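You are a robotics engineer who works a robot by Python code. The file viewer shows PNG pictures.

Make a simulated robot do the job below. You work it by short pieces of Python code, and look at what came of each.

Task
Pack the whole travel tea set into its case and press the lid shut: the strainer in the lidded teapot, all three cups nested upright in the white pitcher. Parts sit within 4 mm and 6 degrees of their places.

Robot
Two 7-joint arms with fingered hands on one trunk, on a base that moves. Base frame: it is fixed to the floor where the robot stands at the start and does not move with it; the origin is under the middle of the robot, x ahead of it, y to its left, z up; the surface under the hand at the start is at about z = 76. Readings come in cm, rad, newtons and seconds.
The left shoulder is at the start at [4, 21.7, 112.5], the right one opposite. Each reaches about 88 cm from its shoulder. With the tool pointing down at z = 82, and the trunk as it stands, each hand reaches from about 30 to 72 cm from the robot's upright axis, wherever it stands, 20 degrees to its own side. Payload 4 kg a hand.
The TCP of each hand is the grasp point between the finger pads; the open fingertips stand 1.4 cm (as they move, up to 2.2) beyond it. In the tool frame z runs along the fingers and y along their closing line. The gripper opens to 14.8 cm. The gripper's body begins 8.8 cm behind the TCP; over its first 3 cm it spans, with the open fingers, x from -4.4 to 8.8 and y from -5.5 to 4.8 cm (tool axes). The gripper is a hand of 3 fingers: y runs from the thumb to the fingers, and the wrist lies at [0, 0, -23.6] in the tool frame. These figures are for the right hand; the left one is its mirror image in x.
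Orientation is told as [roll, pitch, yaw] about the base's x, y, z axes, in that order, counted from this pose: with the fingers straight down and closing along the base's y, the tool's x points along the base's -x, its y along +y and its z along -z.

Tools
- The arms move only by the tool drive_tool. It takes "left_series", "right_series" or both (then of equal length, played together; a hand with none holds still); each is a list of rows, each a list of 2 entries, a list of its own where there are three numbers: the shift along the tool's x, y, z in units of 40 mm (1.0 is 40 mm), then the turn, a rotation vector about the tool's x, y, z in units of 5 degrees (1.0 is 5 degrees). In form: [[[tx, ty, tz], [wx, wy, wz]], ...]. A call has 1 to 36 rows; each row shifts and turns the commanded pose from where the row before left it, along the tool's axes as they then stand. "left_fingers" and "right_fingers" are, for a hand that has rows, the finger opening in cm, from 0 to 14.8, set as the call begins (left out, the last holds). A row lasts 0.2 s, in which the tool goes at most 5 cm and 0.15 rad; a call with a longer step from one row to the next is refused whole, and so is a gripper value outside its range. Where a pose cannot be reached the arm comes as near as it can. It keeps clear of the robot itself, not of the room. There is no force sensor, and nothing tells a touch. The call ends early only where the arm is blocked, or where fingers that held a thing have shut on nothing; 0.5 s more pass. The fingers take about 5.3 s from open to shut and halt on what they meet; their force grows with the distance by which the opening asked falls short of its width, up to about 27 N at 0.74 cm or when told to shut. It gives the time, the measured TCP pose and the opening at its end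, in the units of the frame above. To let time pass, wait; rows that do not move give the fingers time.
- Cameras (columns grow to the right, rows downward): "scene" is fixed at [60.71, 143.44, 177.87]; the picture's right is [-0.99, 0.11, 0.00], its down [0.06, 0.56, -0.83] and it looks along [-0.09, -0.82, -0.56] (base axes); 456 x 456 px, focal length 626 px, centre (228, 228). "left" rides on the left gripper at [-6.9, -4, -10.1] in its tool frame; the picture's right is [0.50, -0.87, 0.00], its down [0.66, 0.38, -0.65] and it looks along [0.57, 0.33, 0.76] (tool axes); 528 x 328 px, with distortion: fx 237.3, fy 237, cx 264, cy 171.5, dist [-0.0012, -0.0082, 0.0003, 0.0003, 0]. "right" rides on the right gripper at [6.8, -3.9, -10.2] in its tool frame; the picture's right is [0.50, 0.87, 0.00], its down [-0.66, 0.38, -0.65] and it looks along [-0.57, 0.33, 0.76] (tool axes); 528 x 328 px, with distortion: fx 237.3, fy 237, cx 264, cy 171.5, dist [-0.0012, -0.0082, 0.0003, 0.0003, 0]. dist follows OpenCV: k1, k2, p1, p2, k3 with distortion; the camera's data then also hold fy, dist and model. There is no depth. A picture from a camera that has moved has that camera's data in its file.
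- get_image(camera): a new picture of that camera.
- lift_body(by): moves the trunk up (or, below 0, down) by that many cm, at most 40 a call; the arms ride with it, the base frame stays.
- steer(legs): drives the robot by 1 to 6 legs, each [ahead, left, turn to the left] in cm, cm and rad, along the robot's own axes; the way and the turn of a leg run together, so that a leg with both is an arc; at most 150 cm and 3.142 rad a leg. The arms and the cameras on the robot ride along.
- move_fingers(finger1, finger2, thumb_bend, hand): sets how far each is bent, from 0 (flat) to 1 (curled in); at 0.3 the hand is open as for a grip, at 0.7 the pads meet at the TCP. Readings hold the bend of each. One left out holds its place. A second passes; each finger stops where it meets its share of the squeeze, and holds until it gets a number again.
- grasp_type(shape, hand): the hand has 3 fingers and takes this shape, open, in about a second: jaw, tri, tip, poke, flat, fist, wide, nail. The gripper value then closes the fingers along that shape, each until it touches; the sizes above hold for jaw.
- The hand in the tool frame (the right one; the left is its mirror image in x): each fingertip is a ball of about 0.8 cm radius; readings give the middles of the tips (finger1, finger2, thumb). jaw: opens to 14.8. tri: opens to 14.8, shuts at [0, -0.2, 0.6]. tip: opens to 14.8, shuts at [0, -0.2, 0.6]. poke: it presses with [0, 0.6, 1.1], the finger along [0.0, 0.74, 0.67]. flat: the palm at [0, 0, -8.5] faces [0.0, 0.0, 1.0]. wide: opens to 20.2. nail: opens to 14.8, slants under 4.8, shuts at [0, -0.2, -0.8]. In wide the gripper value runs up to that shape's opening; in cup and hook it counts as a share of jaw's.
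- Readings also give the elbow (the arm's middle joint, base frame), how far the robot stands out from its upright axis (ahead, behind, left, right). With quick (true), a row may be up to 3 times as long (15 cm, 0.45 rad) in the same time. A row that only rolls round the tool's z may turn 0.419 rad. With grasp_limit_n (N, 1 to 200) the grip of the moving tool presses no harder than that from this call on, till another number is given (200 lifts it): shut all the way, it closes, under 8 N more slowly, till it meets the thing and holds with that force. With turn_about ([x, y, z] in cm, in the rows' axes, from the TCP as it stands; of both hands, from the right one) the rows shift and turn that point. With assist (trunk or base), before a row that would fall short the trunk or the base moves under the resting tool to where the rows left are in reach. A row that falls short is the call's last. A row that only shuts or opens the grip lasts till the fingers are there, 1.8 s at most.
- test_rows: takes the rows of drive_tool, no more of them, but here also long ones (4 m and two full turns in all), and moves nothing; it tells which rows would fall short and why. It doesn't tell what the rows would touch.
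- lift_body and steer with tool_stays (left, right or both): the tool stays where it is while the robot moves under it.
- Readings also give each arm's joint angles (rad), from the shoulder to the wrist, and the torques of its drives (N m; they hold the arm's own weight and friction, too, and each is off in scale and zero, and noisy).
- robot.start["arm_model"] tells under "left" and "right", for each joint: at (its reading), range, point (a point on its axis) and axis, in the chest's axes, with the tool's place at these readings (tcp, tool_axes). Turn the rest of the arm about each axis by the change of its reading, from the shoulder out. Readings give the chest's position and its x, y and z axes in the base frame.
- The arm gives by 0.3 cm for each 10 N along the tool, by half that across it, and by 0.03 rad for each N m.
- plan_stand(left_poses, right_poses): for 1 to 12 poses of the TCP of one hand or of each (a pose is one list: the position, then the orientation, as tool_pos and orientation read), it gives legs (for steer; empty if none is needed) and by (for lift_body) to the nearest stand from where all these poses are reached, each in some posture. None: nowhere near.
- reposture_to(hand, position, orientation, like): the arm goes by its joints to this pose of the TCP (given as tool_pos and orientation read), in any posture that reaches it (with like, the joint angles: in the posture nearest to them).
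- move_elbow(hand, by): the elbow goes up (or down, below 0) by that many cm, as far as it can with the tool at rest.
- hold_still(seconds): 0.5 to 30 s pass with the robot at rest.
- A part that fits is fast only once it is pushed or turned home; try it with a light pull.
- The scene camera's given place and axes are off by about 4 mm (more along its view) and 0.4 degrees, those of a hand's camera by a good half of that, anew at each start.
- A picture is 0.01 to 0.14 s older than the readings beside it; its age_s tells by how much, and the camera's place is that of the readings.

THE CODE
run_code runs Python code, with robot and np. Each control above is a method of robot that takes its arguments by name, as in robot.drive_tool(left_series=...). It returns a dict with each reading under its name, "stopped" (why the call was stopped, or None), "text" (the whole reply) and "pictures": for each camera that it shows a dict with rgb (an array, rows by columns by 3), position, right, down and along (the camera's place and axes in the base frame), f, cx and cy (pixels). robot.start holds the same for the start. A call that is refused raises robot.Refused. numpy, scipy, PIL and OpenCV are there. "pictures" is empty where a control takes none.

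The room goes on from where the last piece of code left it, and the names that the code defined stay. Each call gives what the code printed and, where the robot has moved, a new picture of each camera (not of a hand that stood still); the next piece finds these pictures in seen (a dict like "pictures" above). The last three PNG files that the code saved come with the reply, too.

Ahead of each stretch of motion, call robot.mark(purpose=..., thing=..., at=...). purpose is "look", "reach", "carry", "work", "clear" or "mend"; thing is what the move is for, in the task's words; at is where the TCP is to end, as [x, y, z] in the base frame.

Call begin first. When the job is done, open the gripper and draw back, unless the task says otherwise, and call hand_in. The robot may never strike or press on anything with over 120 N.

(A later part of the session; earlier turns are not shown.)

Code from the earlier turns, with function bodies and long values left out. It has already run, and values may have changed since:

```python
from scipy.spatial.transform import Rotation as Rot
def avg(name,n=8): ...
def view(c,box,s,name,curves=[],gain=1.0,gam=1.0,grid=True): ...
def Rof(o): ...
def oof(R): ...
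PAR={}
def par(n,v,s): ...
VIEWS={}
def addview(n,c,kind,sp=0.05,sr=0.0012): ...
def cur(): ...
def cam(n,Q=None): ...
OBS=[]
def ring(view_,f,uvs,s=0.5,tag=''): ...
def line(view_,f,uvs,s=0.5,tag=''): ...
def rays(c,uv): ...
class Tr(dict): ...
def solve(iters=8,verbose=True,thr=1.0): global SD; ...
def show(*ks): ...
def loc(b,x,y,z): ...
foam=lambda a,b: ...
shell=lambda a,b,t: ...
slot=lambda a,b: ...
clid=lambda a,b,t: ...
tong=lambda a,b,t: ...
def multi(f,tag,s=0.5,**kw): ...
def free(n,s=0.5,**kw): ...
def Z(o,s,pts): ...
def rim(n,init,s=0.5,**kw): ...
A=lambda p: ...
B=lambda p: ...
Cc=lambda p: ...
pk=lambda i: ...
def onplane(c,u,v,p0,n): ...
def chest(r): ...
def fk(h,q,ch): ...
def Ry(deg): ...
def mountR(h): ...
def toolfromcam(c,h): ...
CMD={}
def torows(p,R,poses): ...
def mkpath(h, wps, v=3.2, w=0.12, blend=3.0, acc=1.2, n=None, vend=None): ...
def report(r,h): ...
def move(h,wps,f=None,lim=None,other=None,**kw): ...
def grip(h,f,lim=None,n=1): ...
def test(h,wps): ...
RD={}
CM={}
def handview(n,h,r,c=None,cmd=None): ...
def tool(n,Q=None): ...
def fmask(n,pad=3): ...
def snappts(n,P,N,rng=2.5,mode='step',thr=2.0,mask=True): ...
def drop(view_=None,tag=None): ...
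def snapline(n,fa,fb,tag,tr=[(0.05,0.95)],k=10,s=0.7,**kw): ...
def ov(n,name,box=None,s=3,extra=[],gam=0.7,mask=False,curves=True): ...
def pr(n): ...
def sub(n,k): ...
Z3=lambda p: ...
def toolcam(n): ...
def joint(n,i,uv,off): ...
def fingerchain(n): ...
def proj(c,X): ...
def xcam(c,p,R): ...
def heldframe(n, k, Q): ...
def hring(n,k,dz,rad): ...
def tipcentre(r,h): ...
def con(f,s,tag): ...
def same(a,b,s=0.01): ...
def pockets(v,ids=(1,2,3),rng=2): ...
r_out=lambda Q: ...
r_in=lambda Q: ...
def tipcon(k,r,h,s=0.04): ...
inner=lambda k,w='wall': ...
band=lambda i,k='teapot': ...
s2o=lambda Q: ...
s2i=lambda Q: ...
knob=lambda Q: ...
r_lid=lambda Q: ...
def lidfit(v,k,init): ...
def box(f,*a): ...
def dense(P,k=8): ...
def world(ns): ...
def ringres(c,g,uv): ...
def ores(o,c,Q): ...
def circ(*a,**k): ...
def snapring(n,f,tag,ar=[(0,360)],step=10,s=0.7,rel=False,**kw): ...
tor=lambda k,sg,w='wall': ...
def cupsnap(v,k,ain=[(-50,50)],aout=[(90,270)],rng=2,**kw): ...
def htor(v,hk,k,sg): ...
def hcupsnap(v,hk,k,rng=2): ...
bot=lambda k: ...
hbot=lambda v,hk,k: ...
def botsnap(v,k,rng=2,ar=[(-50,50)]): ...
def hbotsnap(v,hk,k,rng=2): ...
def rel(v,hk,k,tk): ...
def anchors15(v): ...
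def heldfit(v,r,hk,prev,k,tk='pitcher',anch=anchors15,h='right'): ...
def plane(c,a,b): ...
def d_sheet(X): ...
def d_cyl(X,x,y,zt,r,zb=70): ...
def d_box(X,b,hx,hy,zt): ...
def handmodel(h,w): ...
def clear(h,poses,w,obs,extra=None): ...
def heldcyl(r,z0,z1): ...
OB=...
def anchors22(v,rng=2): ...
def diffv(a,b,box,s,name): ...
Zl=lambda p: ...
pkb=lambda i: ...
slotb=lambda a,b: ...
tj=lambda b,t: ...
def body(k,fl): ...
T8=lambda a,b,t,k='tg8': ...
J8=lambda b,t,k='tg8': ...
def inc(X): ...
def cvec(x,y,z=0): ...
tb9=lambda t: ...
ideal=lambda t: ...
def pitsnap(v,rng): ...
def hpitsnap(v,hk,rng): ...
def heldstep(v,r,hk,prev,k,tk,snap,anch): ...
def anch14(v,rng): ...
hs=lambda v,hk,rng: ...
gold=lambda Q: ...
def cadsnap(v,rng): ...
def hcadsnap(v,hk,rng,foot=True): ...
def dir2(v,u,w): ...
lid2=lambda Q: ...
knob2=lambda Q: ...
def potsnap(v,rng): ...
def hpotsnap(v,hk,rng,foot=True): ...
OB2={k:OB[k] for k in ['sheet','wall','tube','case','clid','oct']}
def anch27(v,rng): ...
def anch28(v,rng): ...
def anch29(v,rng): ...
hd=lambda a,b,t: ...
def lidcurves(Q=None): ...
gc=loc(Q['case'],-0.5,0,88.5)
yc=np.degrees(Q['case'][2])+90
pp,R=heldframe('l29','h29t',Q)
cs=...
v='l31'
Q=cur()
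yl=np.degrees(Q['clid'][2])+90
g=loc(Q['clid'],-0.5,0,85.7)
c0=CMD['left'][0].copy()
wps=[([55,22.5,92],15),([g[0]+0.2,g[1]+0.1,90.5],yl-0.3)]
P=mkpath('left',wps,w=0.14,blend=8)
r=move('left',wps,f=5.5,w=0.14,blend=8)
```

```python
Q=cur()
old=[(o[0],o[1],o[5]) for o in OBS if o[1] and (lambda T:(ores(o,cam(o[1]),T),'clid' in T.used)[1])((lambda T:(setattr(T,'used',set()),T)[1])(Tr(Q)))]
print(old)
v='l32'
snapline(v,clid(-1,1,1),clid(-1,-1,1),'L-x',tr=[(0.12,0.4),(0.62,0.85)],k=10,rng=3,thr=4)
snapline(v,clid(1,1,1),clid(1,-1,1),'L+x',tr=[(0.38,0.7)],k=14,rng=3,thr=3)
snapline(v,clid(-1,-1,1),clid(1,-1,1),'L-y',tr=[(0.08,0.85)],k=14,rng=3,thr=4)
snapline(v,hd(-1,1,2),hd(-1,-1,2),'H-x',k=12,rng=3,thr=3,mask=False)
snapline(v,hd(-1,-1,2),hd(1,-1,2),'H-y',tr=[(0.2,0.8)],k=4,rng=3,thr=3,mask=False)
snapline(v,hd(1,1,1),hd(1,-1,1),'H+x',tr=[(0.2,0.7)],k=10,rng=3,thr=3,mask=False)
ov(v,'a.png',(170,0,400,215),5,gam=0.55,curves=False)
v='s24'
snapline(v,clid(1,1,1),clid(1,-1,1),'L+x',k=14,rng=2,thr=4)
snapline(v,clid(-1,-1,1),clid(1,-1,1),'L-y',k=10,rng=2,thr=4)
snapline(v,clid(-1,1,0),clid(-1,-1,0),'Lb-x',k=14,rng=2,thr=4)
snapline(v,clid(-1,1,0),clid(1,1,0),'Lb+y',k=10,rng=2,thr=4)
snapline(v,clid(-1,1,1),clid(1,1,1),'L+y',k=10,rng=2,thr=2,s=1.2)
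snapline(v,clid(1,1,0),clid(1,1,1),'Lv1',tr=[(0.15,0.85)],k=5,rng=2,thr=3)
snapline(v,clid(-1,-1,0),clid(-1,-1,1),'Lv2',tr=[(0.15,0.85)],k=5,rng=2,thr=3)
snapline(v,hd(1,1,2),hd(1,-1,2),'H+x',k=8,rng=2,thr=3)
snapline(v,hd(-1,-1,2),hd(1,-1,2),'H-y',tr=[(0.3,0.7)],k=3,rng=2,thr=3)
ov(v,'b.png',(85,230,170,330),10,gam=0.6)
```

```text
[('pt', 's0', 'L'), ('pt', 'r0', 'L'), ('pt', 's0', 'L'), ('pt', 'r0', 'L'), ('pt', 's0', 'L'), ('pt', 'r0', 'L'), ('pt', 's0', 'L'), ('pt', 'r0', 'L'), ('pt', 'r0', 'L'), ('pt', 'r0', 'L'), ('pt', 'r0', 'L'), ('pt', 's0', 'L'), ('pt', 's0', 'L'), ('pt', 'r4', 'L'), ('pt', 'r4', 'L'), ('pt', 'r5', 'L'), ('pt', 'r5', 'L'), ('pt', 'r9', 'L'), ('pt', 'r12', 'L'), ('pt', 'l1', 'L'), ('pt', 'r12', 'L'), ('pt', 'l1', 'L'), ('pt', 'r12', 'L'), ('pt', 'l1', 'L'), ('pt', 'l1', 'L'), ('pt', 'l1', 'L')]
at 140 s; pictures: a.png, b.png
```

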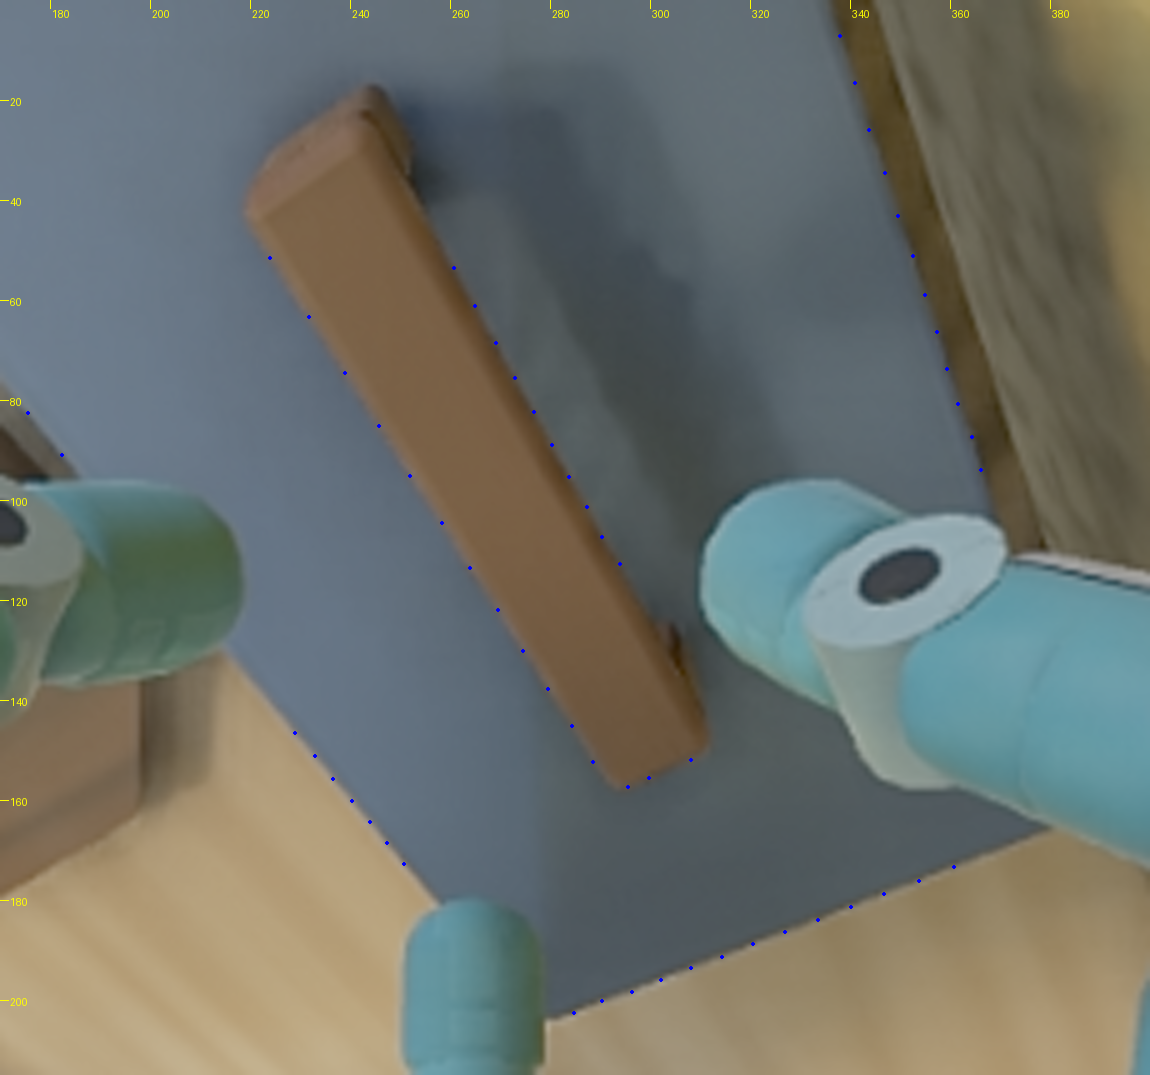

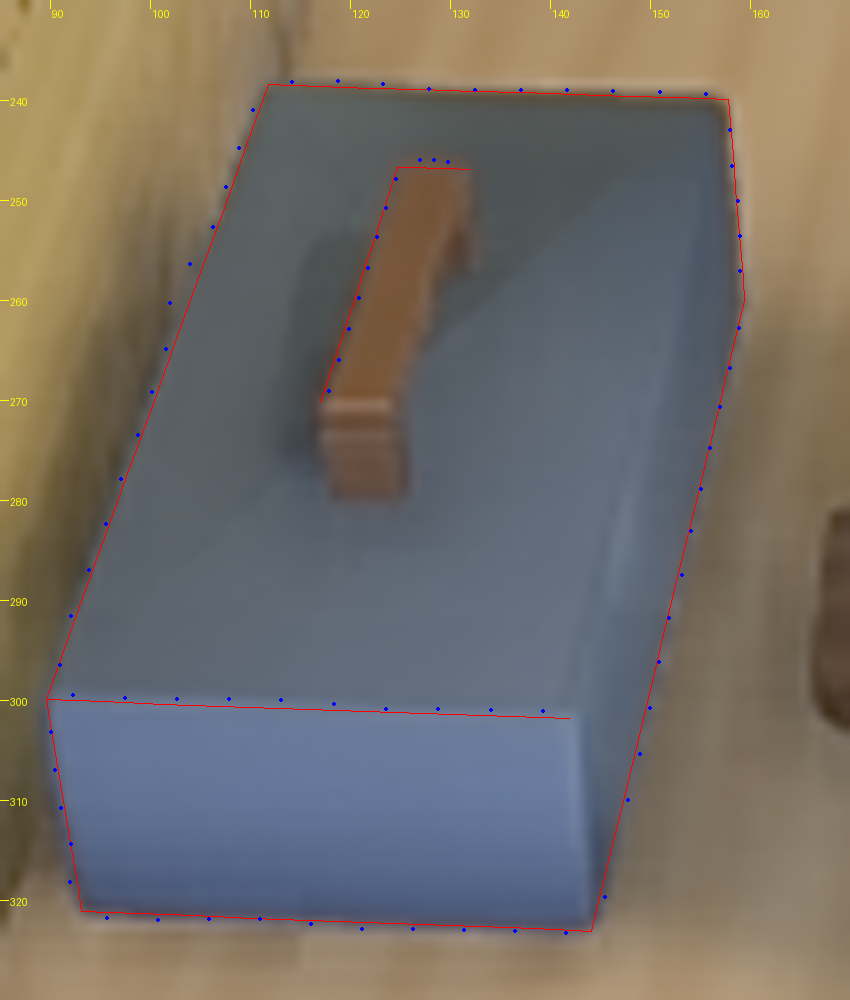

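```python
for i,o in enumerate(OBS):
    if o[0]=='pt' and o[5]=='L': OBS[i]=o[:4]+(max(o[4],1.2),)+o[5:]
v='r0'
snapline(v,clid(1,1,1),clid(1,-1,1),'L+x',k=10,rng=2,thr=4)
snapline(v,clid(-1,1,1),clid(1,1,1),'L+y',k=8,rng=2,thr=4)
snapline(v,clid(-1,-1,0),clid(1,-1,0),'Lb-y',k=8,rng=2,thr=4,s=1.2)
v='s25'
snapline(v,shell(-1,1,0),shell(1,1,0),'Sb+y',k=10,rng=2,thr=4)
snapline(v,shell(-1,1,1),shell(1,1,1),'S+y',k=10,rng=2,thr=4)
snapline(v,shell(1,1,1),shell(1,-1,1),'S+x',k=14,rng=2,thr=4)
snapline(v,shell(-1,1,1),shell(-1,-1,1),'S-x',k=14,rng=2,thr=4)
snapline(v,foam(-1,-1),foam(1,-1),'foam-y',tr=[(0.05,0.35),(0.85,0.95)],k=4,rng=2,thr=4)
v='l32'
snapline(v,shell(1,1,0),shell(1,-1,0),'Sb+x',tr=[(0.03,0.25),(0.8,0.97)],k=6,rng=3,thr=4)
snapline(v,foam(1,-1),foam(-1,-1),'foam-y',tr=[(0.05,0.3)],k=4,rng=2,thr=4)
solve(verbose=False,iters=3); show('case','foam','shell','clid','clidd','clidh','hdl','tz','v_l32')
ov('s25','b.png',(225,230,305,330),10,gam=0.6,extra=[dense(box(foam))])
ov('l32','a.png',(0,90,200,280),5,gam=0.6,extra=[dense(box(foam))])
Q=cur()
for o in OBS:
    if o[0]=='line' and o[1] in('l32','s24','s25','r0'): e=ores(o,cam(o[1]),Q); print(o[1],o[5],len(e),e.mean().round(2),e.std().round(2))
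```

```text
case [37.166 24.143 -0.159] +- [0.019 0.023 0.001]
foam [ 5.771 11.952  3.346] +- [0.011 0.019 0.029]
shell [ 6.075 12.177  2.726] +- [0.026 0.049 0.075]
clid [71.424 20.377 -0.172] +- [0.033 0.039 0.002]
clidd [ 6.086 12.18 ] +- [0.018 0.033]
clidh [6.653] +- [0.047]
hdl [0.817 4.765 3.073 0.984 1.   ] +- [0.027 0.102 0.112 0.275 0.3  ]
tz [75.96] +- [0.061]
v_l32 [-0.04   0.038 -0.039  0.    -0.    -0.   ] +- [0.044 0.055 0.046 0.001 0.001 0.001]
l32 L-x 16 -0.08 0.11
l32 L+x 12 -0.03 0.19
l32 L-y 13 0.05 0.11
l32 H-x 12 0.05 0.11
l32 H-y 3 -0.03 0.04
l32 H+x 10 0.0 0.14
s24 L+x 14 -0.26 0.42
s24 L-y 10 0.1 0.16
s24 Lb-x 13 0.15 0.1
s24 Lb+y 10 -0.19 0.15
s24 L+y 10 0.51 0.13
s24 Lv1 5 -0.04 0.24
s24 Lv2 5 -0.1 0.12
s24 H+x 8 0.27 0.09
s24 H-y 3 0.16 0.05
r0 L+x 10 0.04 0.12
r0 L+y 8 0.08 0.1
r0 Lb-y 8 0.32 0.08
s25 Sb+y 10 -0.24 0.1
s25 S+y 10 -0.12 0.23
s25 S+x 14 -0.05 0.42
s25 S-x 14 0.14 0.13
s25 foam-y 8 -0.01 0.1
l32 Sb+x 7 0.07 0.06
l32 foam-y 1 0.07 0.0
at 140 s; pictures: b.png, a.png
```

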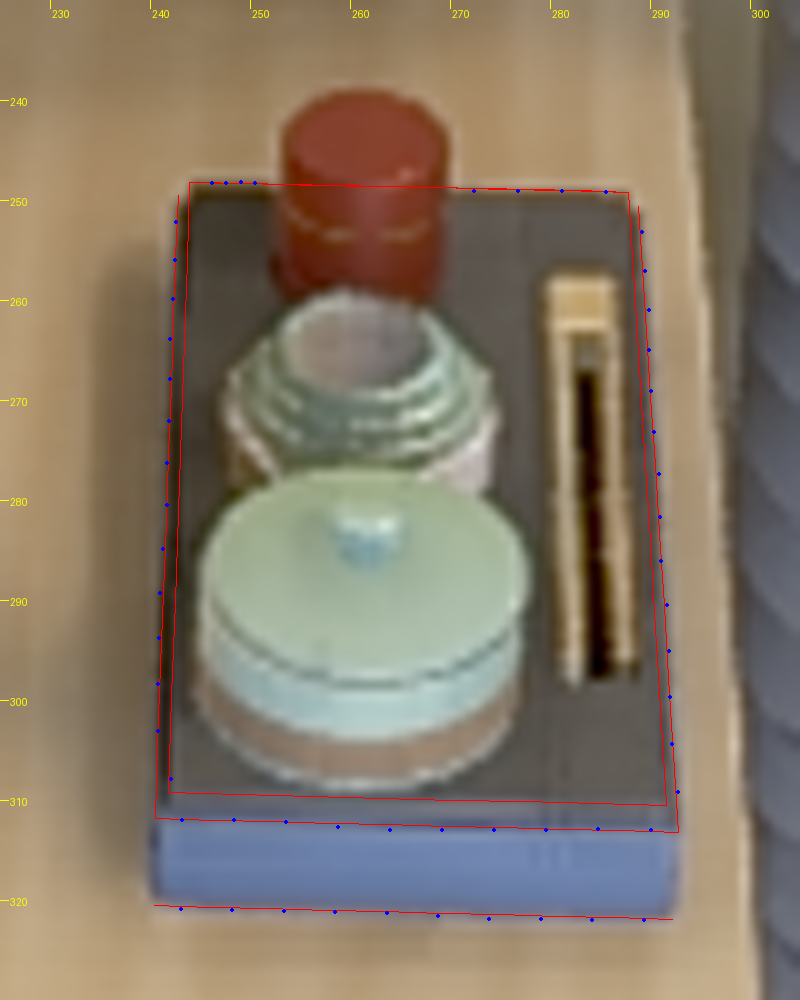

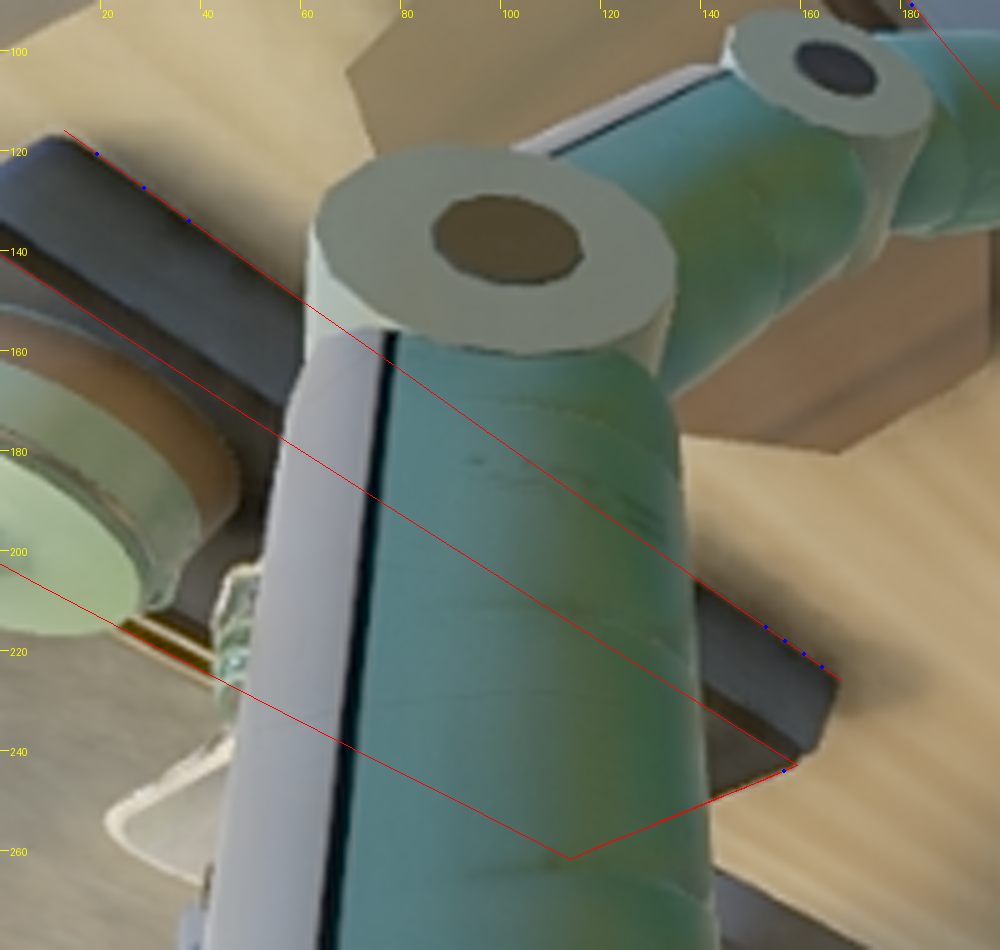

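```python
Q=cur(); off=tool('l32')[0]-CMD['left'][0]; print(off, oof(tool('l32')[1]))
g=loc(Q['clid'],-0.53,0,85.72); yl=np.degrees(Q['clid'][2])+90
r=move('left',[(g-off,yl)],vend=0.6)
handview('l33','left',r)
def lidsnap(v,rng=3,C=clid,Hh=hd):
    snapline(v,C(-1,1,1),C(-1,-1,1),'L-x',tr=[(0.08,0.9)],k=26,rng=rng,thr=4)
    snapline(v,C(1,1,1),C(1,-1,1),'L+x',tr=[(0.3,0.97)],k=22,rng=rng,thr=3)
    snapline(v,C(-1,-1,1),C(1,-1,1),'L-y',tr=[(0.05,0.95)],k=14,rng=rng,thr=4)
    snapline(v,Hh(-1,1,2),Hh(-1,-1,2),'H-x',tr=[(0.03,0.22),(0.83,0.97)],k=5,rng=rng,thr=3,mask=False)
    snapline(v,Hh(-1,-1,2),Hh(1,-1,2),'H-y',tr=[(0.2,0.8)],k=4,rng=rng,thr=3,mask=False)
    snapline(v,Hh(1,1,1),Hh(1,-1,1),'H+x',tr=[(0.15,0.35)],k=6,rng=rng,thr=3,mask=False)
lidsnap('l33'); solve(verbose=False,iters=2); show('clid','clidd','clidh','hdl'); print(tool('l33')[0],g)
ov('l33','a.png',(100,0,440,270),3,gam=0.55,curves=False)
addview('s26',avg('scene',8),'scene'); view(cam('s26'),(85,220,170,300),10,'b.png',gam=0.6)
```

```text
[-0.3   -0.121  0.165] [ 0.002 -0.003  1.392]
left t 141.7 stop None 
 cmd [71.202 20.59  85.555] [0.    0.    1.398] 
 cam [70.912 20.377 85.715] [ 0.005 -0.002  1.401] 
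 rd  [70.9  20.57 85.82] [0.005, -0.002, 1.402] 
 w 5.49 [[-3.01, 1.85, 0.61], [2.95, 1.79, 0.63], [0.01, -3.5, 0.64]] 
 q [1.522, 0.661, -1.576, 0.874, -2.161, 1.841, -0.265] elbow [44.76, 30.69, 110.89] chest [0.5, -0.08, 112.55] 
 tq [14.4, 0.32, 5.48, 0.65, 0.03, -0.1, 0.06]
clid [71.421 20.372 -0.172] +- [0.03  0.038 0.002]
clidd [ 6.085 12.183] +- [0.016 0.033]
clidh [6.66] +- [0.046]
hdl [0.836 4.824 2.989 0.676 1.   ] +- [0.023 0.081 0.073 0.192 0.3  ]
[70.908 20.51  85.724] [70.902 20.468 85.72 ]
at 142 s; pictures: scene, left, a.png, b.png
```

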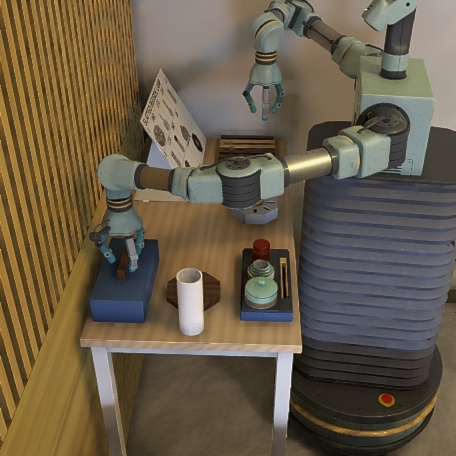

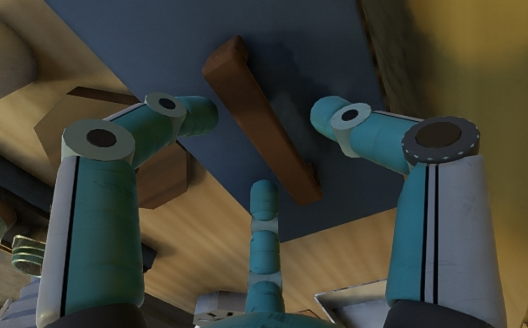

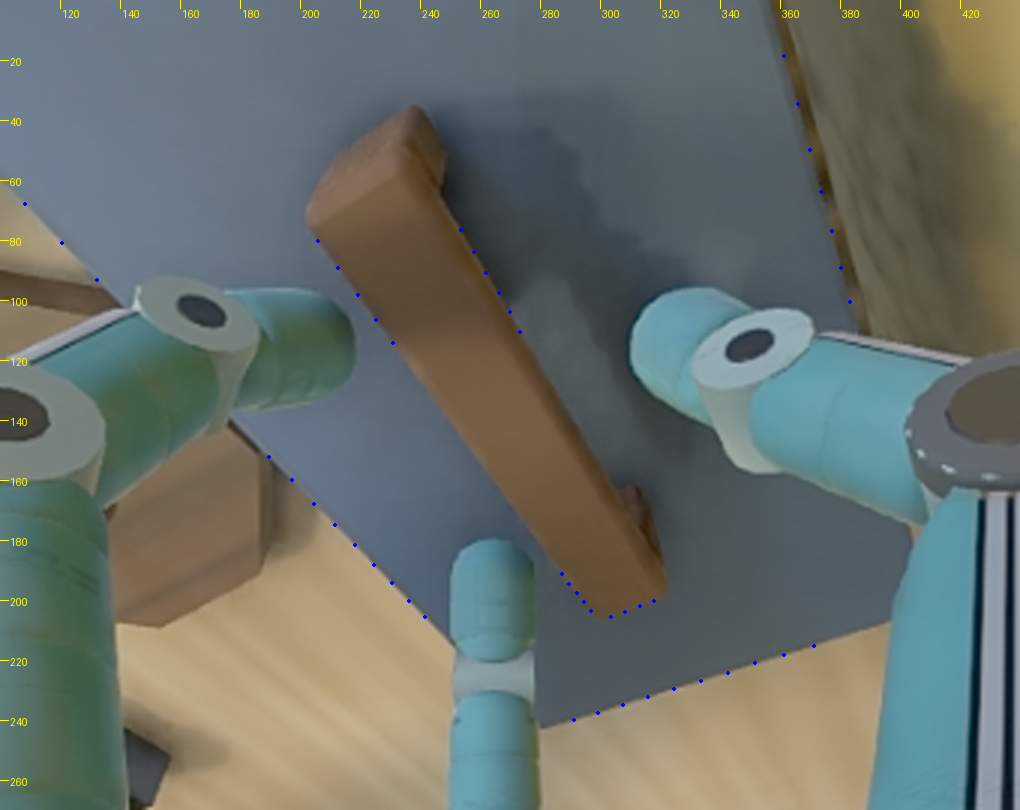

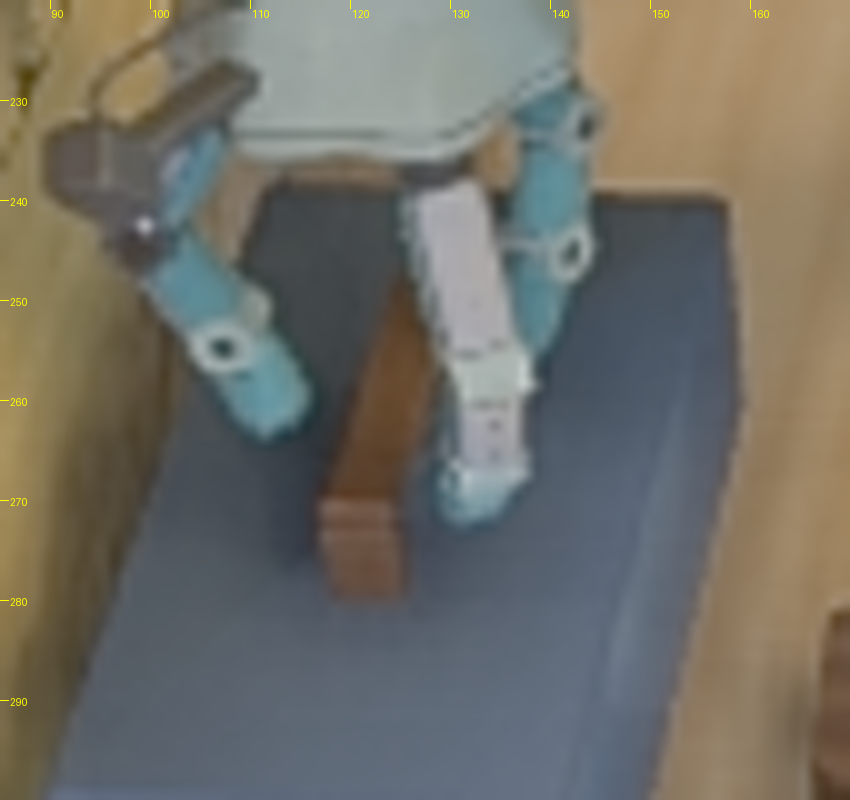

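```python
r=grip('left',0,lim=20)
handview('l34','left',r)
view(cam('l34'),(60,0,460,290),3,'a.png',lidcurves(),gam=0.55)
print(r['text'][-700:])
```

```text
left t 144.6 stop None 
 cmd [71.202 20.59  85.555] [0.    0.    1.398] 
 cam [71.076 20.578 85.599] [ 0.003 -0.002  1.401] 
 rd  [70.91 20.58 85.82] [0.004, -0.002, 1.402] 
 w 2.21 [[-0.74, 0.7, 0.25], [0.53, 0.71, 0.33], [0.01, -2.11, 0.46]] 
 q [1.522, 0.663, -1.574, 0.878, -2.162, 1.84, -0.262] elbow [44.77, 30.96, 111.26] chest [0.5, -0.08, 112.55] 
 tq [14.62, 0.32, 5.45, 0.84, 0.13, 0.08, -0.08]
 -26.39, 101.19]
right_orientation: [0.003, -0.002, 0.952]
right_grip_width: 5.04
right_shape: jaw
right_bend: [0.56, 0.56, 0.56]
right_fingertips: [[2.9, 1.71, 0.61], [-2.9, 1.76, 0.68], [-0.07, -3.27, 0.59]]
right_joint angles: [1.929, 0.768, -1.55, 2.253, -1.85, 1.972, 1.197]
right_joint torques: [13.69, -2.08, 6.05, -1.9, -0.03, 0.06, -0.07]
right_elbow: [17.06, -51.26, 122.37]
left joints allow a turn about the tool's z of: [2.793, -3.491]
trunk travel left (down, up): [-29.6, 20.9]
robot x, y, heading: [-0.16, -0.48, -0.272]
stands out: [69.3, 27.6, 48.6, 51.2]
chest position: [0.5, -0.08, 112.55]
chest axes: [[0.963, -0.2694, -0.0047], [0.2694, 0.963, -0.0005], [0.0046, -0.0008, 1.0]]
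at 145 s; pictures: scene, left, a.png
```

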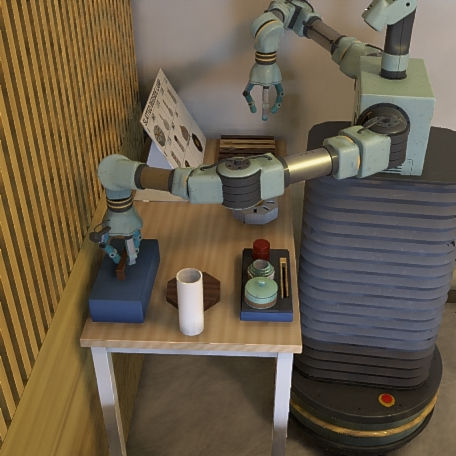

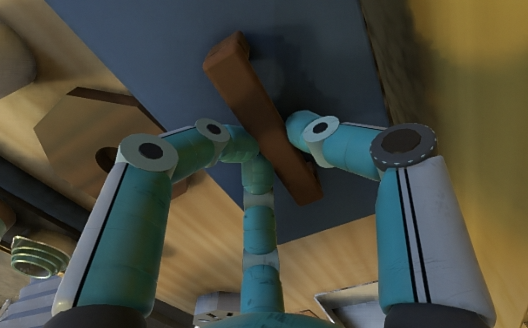

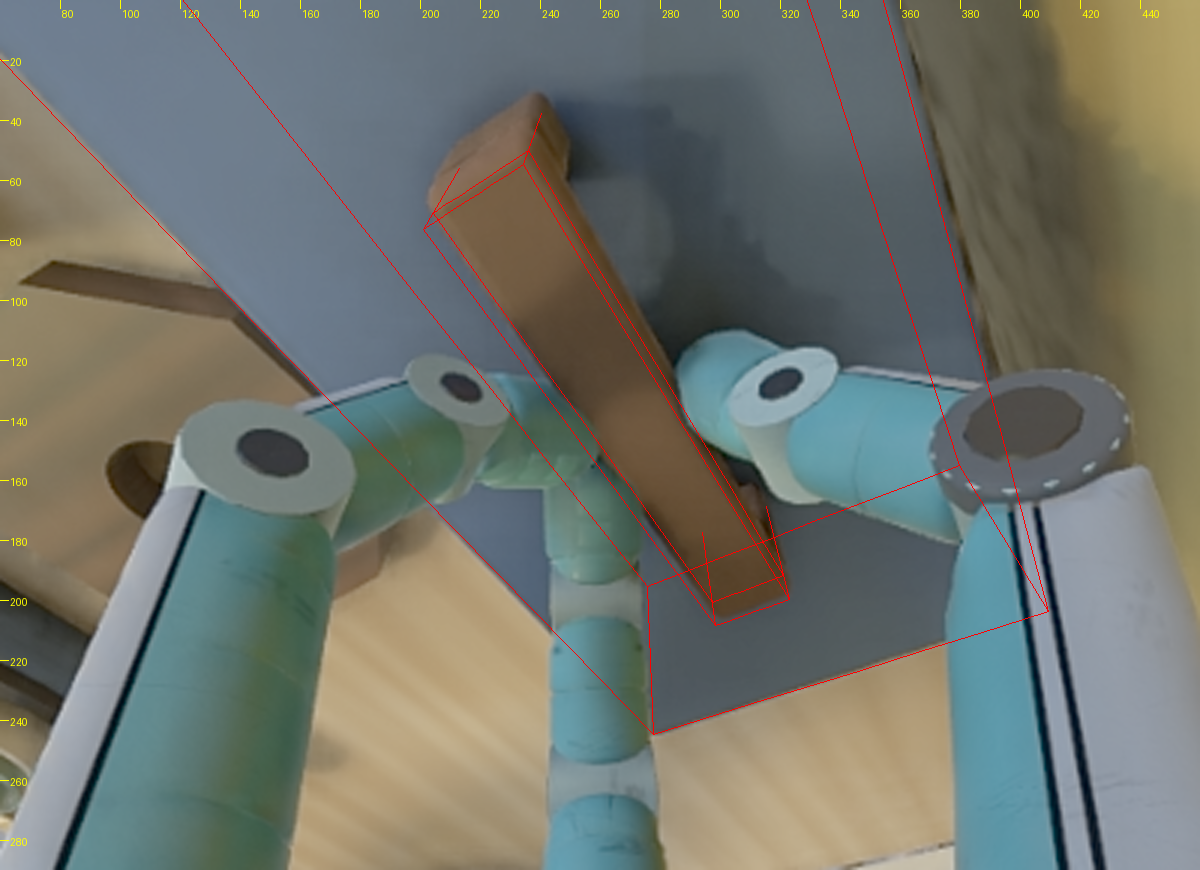

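```python
def HC(v,k): 
    def C(a,b,t):
        def f(Q):
            p,R=heldframe(v,k,Q); return p+R@np.array([a*Q['clidd'][0],b*Q['clidd'][1],(t-1)*Q['clidh'][0]])
        return f
    return C
def HH(v,k):
    def C(a,b,t):
        def f(Q):
            p,R=heldframe(v,k,Q); h=Q['hdl']; return p+R@np.array([a*h[0],b*h[1],{0:0,1:h[2]-h[3],2:h[2]}[t]])
        return f
    return C
def lidrep(v,k):
    Q=cur();p,R=heldframe(v,k,Q);e=Rot.from_matrix(R).as_euler('xyz'); b=p-Q['clidh'][0]*R[:,2]
    tp,tR=tool(v); tips=(np.array(RD[v]['left_fingertips'])@tR.T+tp-p)@R
    print(k,Q[k],'+-',SD[k],'\n top',p,'bottom',b,'rpy',e,'\n corner z',[round(float(HC(v,k)(a,b_,0)(Q)[2]),2) for a,b_ in[(1,1),(1,-1),(-1,-1),(-1,1)]],'\n tips in lid',tips.round(2).tolist(),'\n off',tp-CM[v][0]); return p,R
def hcurves(v,k):
    Q=cur();C=HC(v,k);Hh=HH(v,k);cs=[]
    for t in(0,1): cs.append(dense(np.array([C(a,b,t)(Q) for a,b in[(1,1),(1,-1),(-1,-1),(-1,1),(1,1)]])))
    cs.append(dense(np.array([Hh(a,b,2)(Q) for a,b in[(1,1),(1,-1),(-1,-1),(-1,1),(1,1)]])))
    for a in(1,-1):
        for b in(1,-1): cs.append(np.array([C(a,b,0)(Q),C(a,b,1)(Q)]))
    return cs
def lidsnap(v,rng=3,C=clid,Hh=hd):
    snapline(v,C(-1,1,1),C(-1,-1,1),'L-x',tr=[(0.08,0.9)],k=26,rng=rng,thr=4)
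    snapline(v,C(1,1,1),C(1,-1,1),'L+x',tr=[(0.28,0.6)],k=14,rng=rng,thr=3)
    snapline(v,C(-1,-1,1),C(1,-1,1),'L-y',tr=[(0.05,0.95)],k=14,rng=rng,thr=4)
    snapline(v,Hh(-1,1,2),Hh(-1,-1,2),'H-x',tr=[(0.03,0.22),(0.83,0.97)],k=5,rng=rng,thr=3,mask=False)
    snapline(v,Hh(-1,-1,2),Hh(1,-1,2),'H-y',tr=[(0.2,0.8)],k=4,rng=rng,thr=3,mask=False)
    snapline(v,Hh(1,1,1),Hh(1,-1,1),'H+x',tr=[(0.15,0.35)],k=6,rng=rng,thr=3,mask=False)
    snapline(v,Hh(-1,1,0),Hh(1,1,0),'H+y',tr=[(0.25,0.8)],k=5,rng=rng,thr=3,mask=False)
for v in('l32','l33'): lidsnap(v)
Q=cur();tp,tR=tool('l34');pl=np.r_[Q['clid'][:2],Q['tz'][0]+Q['clidh'][0]]
par('HL34',np.r_[tR.T@(pl+[0.15,0,0.15]-tp),0,0,-np.pi/2],np.array([1,1,1,.1,.1,.1]))
addview('s27',avg('scene',16),'scene')
def scenelid(sv,v,k,rng=2,which=('+x','-y','b-x','b+y','+y','v1','v2')):
    C=HC(v,k)
    if '+x' in which: snapline(sv,C(1,1,1),C(1,-1,1),'L+x',tr=[(0.03,0.55)],k=10,rng=rng,thr=4)
    if '-y' in which: snapline(sv,C(-1,-1,1),C(1,-1,1),'L-y',tr=[(0.04,0.2)],k=3,rng=rng,thr=4)
    if 'b-x' in which: snapline(sv,C(-1,1,0),C(-1,-1,0),'Lb-x',k=14,rng=rng,thr=4)
    if 'b+y' in which: snapline(sv,C(-1,1,0),C(1,1,0),'Lb+y',k=10,rng=rng,thr=4)
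    if 'v1' in which: snapline(sv,C(1,1,0),C(1,1,1),'Lv1',tr=[(0.15,0.85)],k=5,rng=rng,thr=3)
    if 'v2' in which: snapline(sv,C(-1,-1,0),C(-1,-1,1),'Lv2',tr=[(0.15,0.85)],k=5,rng=rng,thr=3)
for rng in(5,2.5):
    lidsnap('l34',rng,HC('l34','HL34'),HH('l34','HL34')); drop('l34','L+x'); scenelid('s27','l34','HL34'); solve(verbose=False,iters=2)
lidrep('l34','HL34'); show('hdl','clid')
ov('l34','a.png',(60,0,460,290),3,gam=0.55,curves=False,extra=hcurves('l34','HL34')[1:3])
ov('s27','b.png',(85,230,170,330),10,gam=0.6)
```

```text
HL34 [ 0.155 -0.538  3.113 -0.027 -0.001 -1.587] +- [0.041 0.027 0.071 0.004 0.003 0.002] 
 top [71.555 20.356 82.602] bottom [71.364 20.408 75.94 ] rpy [ 0.002  0.03  -0.186] 
 corner z [75.79, 75.73, 76.09, 76.15] 
 tips in lid [[-1.33, 0.88, 2.83], [-1.32, -0.39, 2.75], [1.5, 0.17, 2.69]] 
 off [-0.142  0.002  0.162]
hdl [0.857 4.901 2.898 0.527 1.   ] +- [0.018 0.031 0.05  0.158 0.3  ]
clid [71.407 20.382 -0.172] +- [0.029 0.035 0.002]
at 145 s; pictures: a.png, b.png
```

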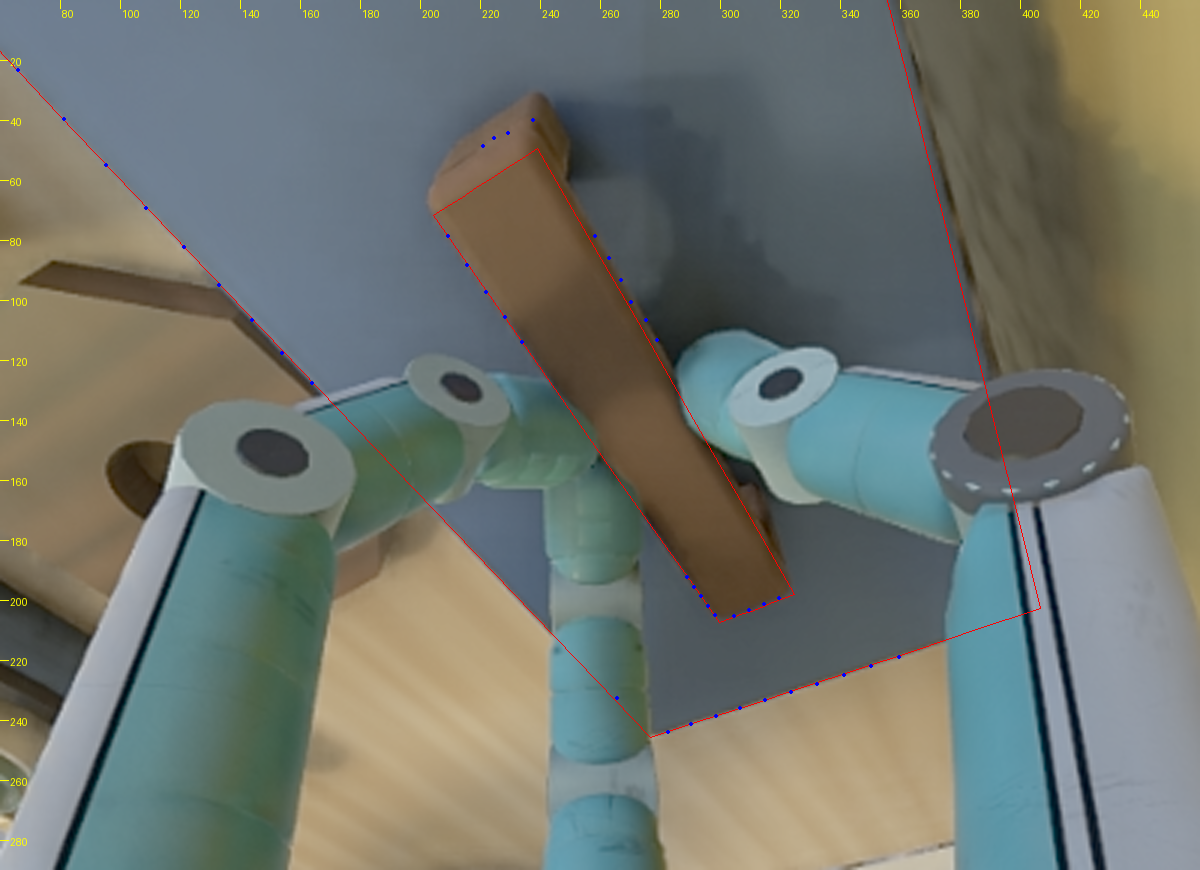

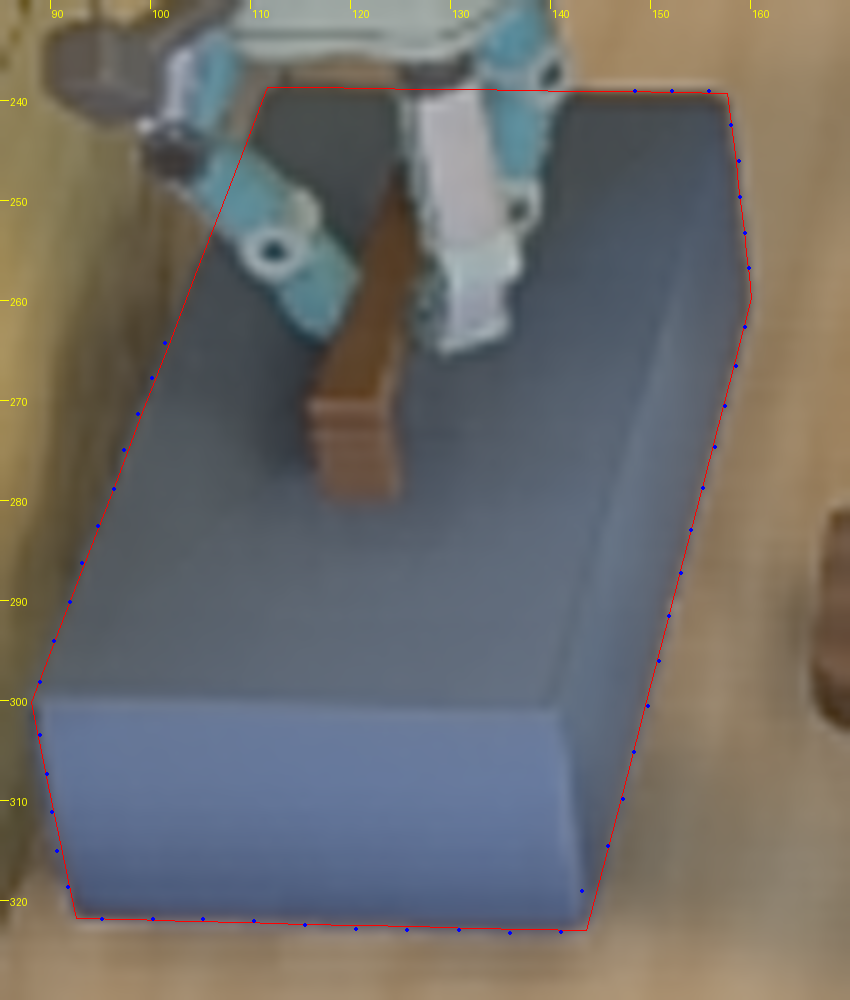

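```python
def lidsnap(v,rng=3,C=clid,Hh=hd,px=True):
    snapline(v,C(-1,1,1),C(-1,-1,1),'L-x',tr=[(0.08,0.78)],k=26,rng=rng,thr=4)
    if px: snapline(v,C(1,1,1),C(1,-1,1),'L+x',tr=[(0.28,0.6)],k=14,rng=rng,thr=3)
    snapline(v,C(-1,-1,1),C(1,-1,1),'L-y',tr=[(0.08,0.95)],k=14,rng=rng,thr=4)
    snapline(v,Hh(-1,1,2),Hh(-1,-1,2),'H-x',tr=[(0.03,0.22),(0.83,0.95)],k=5,rng=rng,thr=3,mask=False)
    snapline(v,Hh(-1,-1,2),Hh(1,-1,2),'H-y',tr=[(0.2,0.8)],k=4,rng=rng,thr=3,mask=False)
    snapline(v,Hh(1,1,1),Hh(1,-1,1),'H+x',tr=[(0.15,0.35)],k=6,rng=rng,thr=3,mask=False)
    drop(v,'H+y')
for v in('l32','l33','l34'): drop(v,'H+y')
con(lambda Q:np.array([HC('l34','HL34')(1,b,0)(Q)[2]-Q['tz'][0] for b in(1,-1)]),0.04,'ontable')
solve(verbose=False,iters=2); lidrep('l34','HL34'); show('hdl','clid','clidd','clidh')
Q=cur(); gc=loc(Q['case'],-0.55,0,88.4)
robot.mark(purpose='carry',thing='case lid',at=[float(x) for x in gc])
r=move('left',[(CMD['left'][0]+[-0.3,0,3.0],None)],acc=0.5)
handview('l35','left',r); addview('s28',avg('scene',16),'scene')
par('HL35',PAR['HL34'][0],np.array([1,1,1,.1,.1,.1]))
diffv('l34','l35',(130,0,400,270),2,'c.png')
view(cam('l35'),(60,0,460,290),3,'a.png',hcurves('l35','HL35')[1:3],gam=0.55)
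view(cam('s28'),(80,215,175,330),9,'b.png',hcurves('l35','HL35'),gam=0.55)
```

```text
HL34 [-0.074 -0.609  2.971 -0.019  0.002 -1.586] +- [0.065 0.027 0.072 0.004 0.002 0.002] 
 top [71.558 20.561 82.76 ] bottom [71.406 20.587 76.104] rpy [-0.     0.023 -0.185] 
 corner z [75.96, 75.97, 76.25, 76.24] 
 tips in lid [[-1.37, 0.64, 2.7], [-1.36, -0.63, 2.61], [1.45, -0.07, 2.54]] 
 off [-0.247 -0.006  0.178]
hdl [0.835 4.828 2.974 0.666 1.   ] +- [0.023 0.082 0.074 0.193 0.3  ]
clid [71.421 20.367 -0.172] +- [0.029 0.038 0.002]
clidd [ 6.085 12.191] +- [0.015 0.032]
clidh [6.658] +- [0.044]
left t 146.7 stop None 
 cmd [70.902 20.59  88.555] [0.    0.    1.398] 
 cam [70.642 20.635 88.712] [ 0.005 -0.001  1.4  ] 
 rd  [70.54 20.46 88.64] [0.005, -0.002, 1.402] 
 w 2.15 [[-0.94, 0.37, 0.21], [0.43, 0.53, 0.33], [-0.04, -2.29, 0.66]] 
 q [1.583, 0.675, -1.597, 0.908, -2.164, 1.901, -0.276] elbow [44.19, 31.16, 112.64] chest [0.52, -0.08, 112.55] 
 tq [14.5, 0.52, 5.81, 0.44, 0.01, 0.03, 0.08]
at 147 s; pictures: scene, left, c.png, a.png, b.png
```

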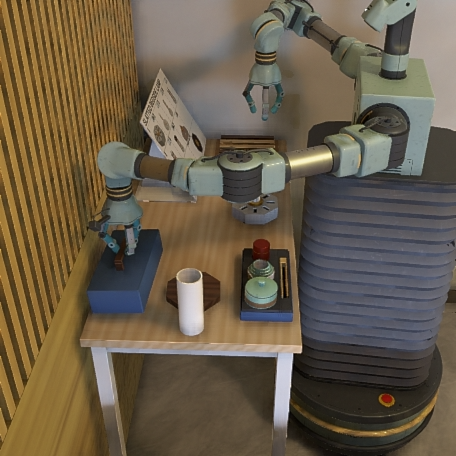

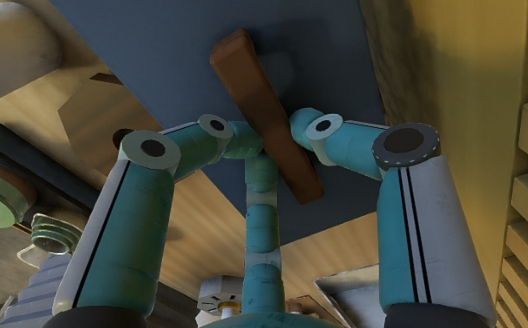

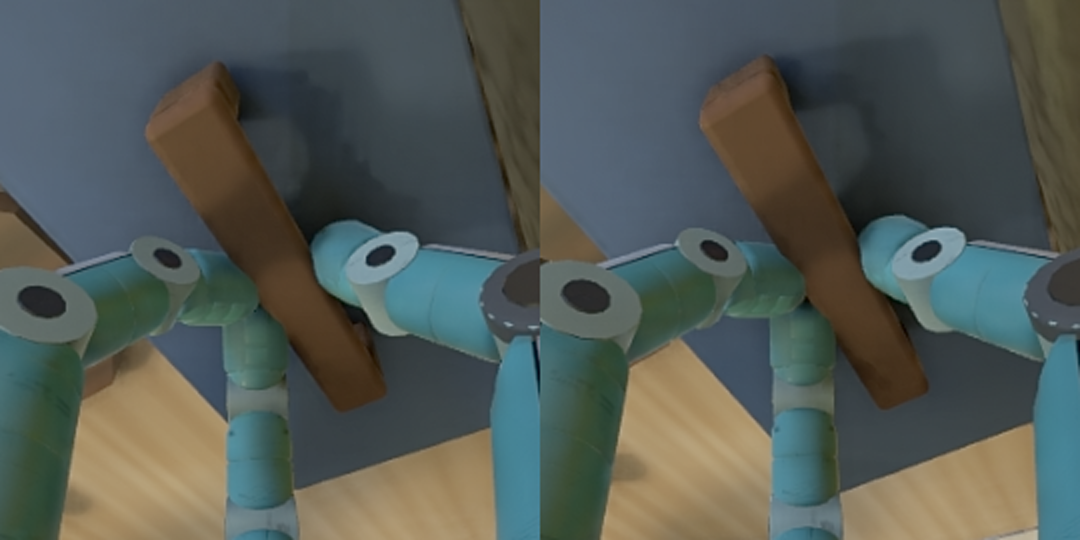

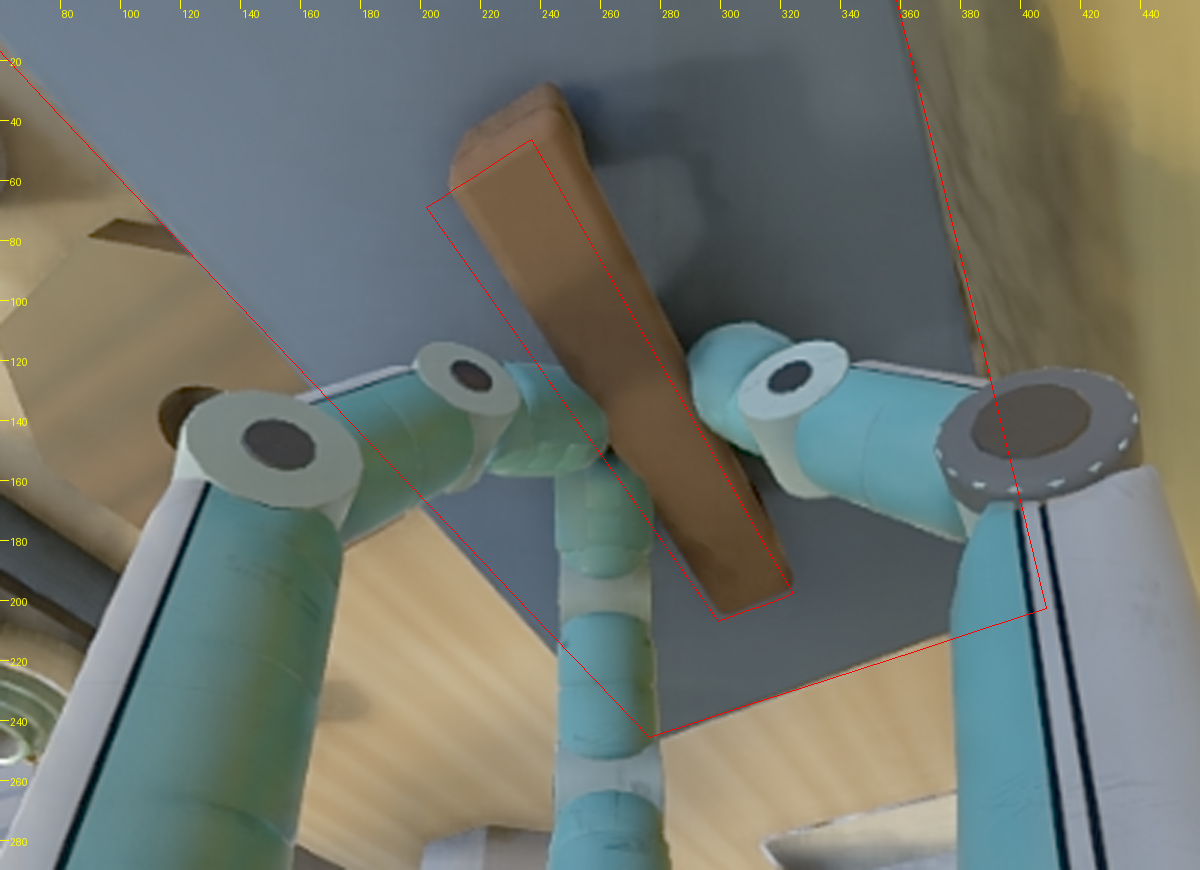

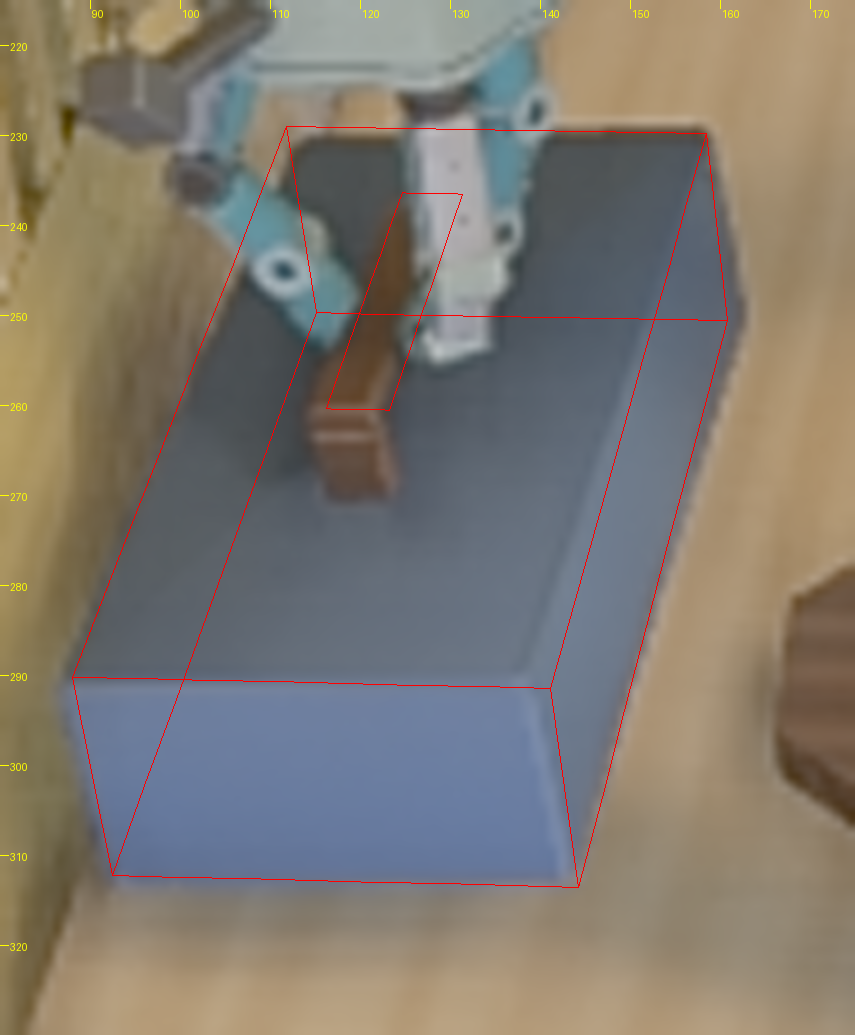

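```python
PAR['HL35'][0]=PAR['HL35'][0]+[0,-0.15,0.1,-0.03,0,-0.025]
for rng in(6,3,2):
    lidsnap('l35',rng,HC('l35','HL35'),HH('l35','HL35'),px=False); scenelid('s28','l35','HL35',rng=min(rng,3)); solve(verbose=False,iters=2)
lidrep('l35','HL35')
handview('l35b','left',r)
diffv('l35','l35b',(130,0,400,270),2,'c.png')
a=np.asarray(VIEWS['l35'][0]['rgb'],float);b=np.asarray(VIEWS['l35b'][0]['rgb'],float);print(np.abs(a-b).max(),np.abs(a-b).mean())
ov('l35','a.png',(60,0,460,290),3,gam=0.55,curves=False,extra=hcurves('l35','HL35')[1:3])
ov('s28','b.png',(80,215,175,330),9,gam=0.6)
print(r['left_bend'],RD['l34']['left_bend'])
```

```text
HL35 [-0.229 -0.713  2.921 -0.082  0.001 -1.617] +- [0.09  0.035 0.084 0.005 0.003 0.002] 
 top [71.317 20.653 85.769] bottom [70.743 20.754 79.124] rpy [-0.004  0.088 -0.217] 
 corner z [78.55, 78.64, 79.7, 79.61] 
 tips in lid [[-1.33, 0.65, 2.61], [-1.42, -0.73, 2.48], [1.39, -0.13, 2.38]] 
 off [-0.313 -0.05   0.138]
1.5 0.2731440981845898
[0.71, 0.71, 0.62] [0.71, 0.71, 0.62]
at 147 s; pictures: c.png, a.png, b.png
```

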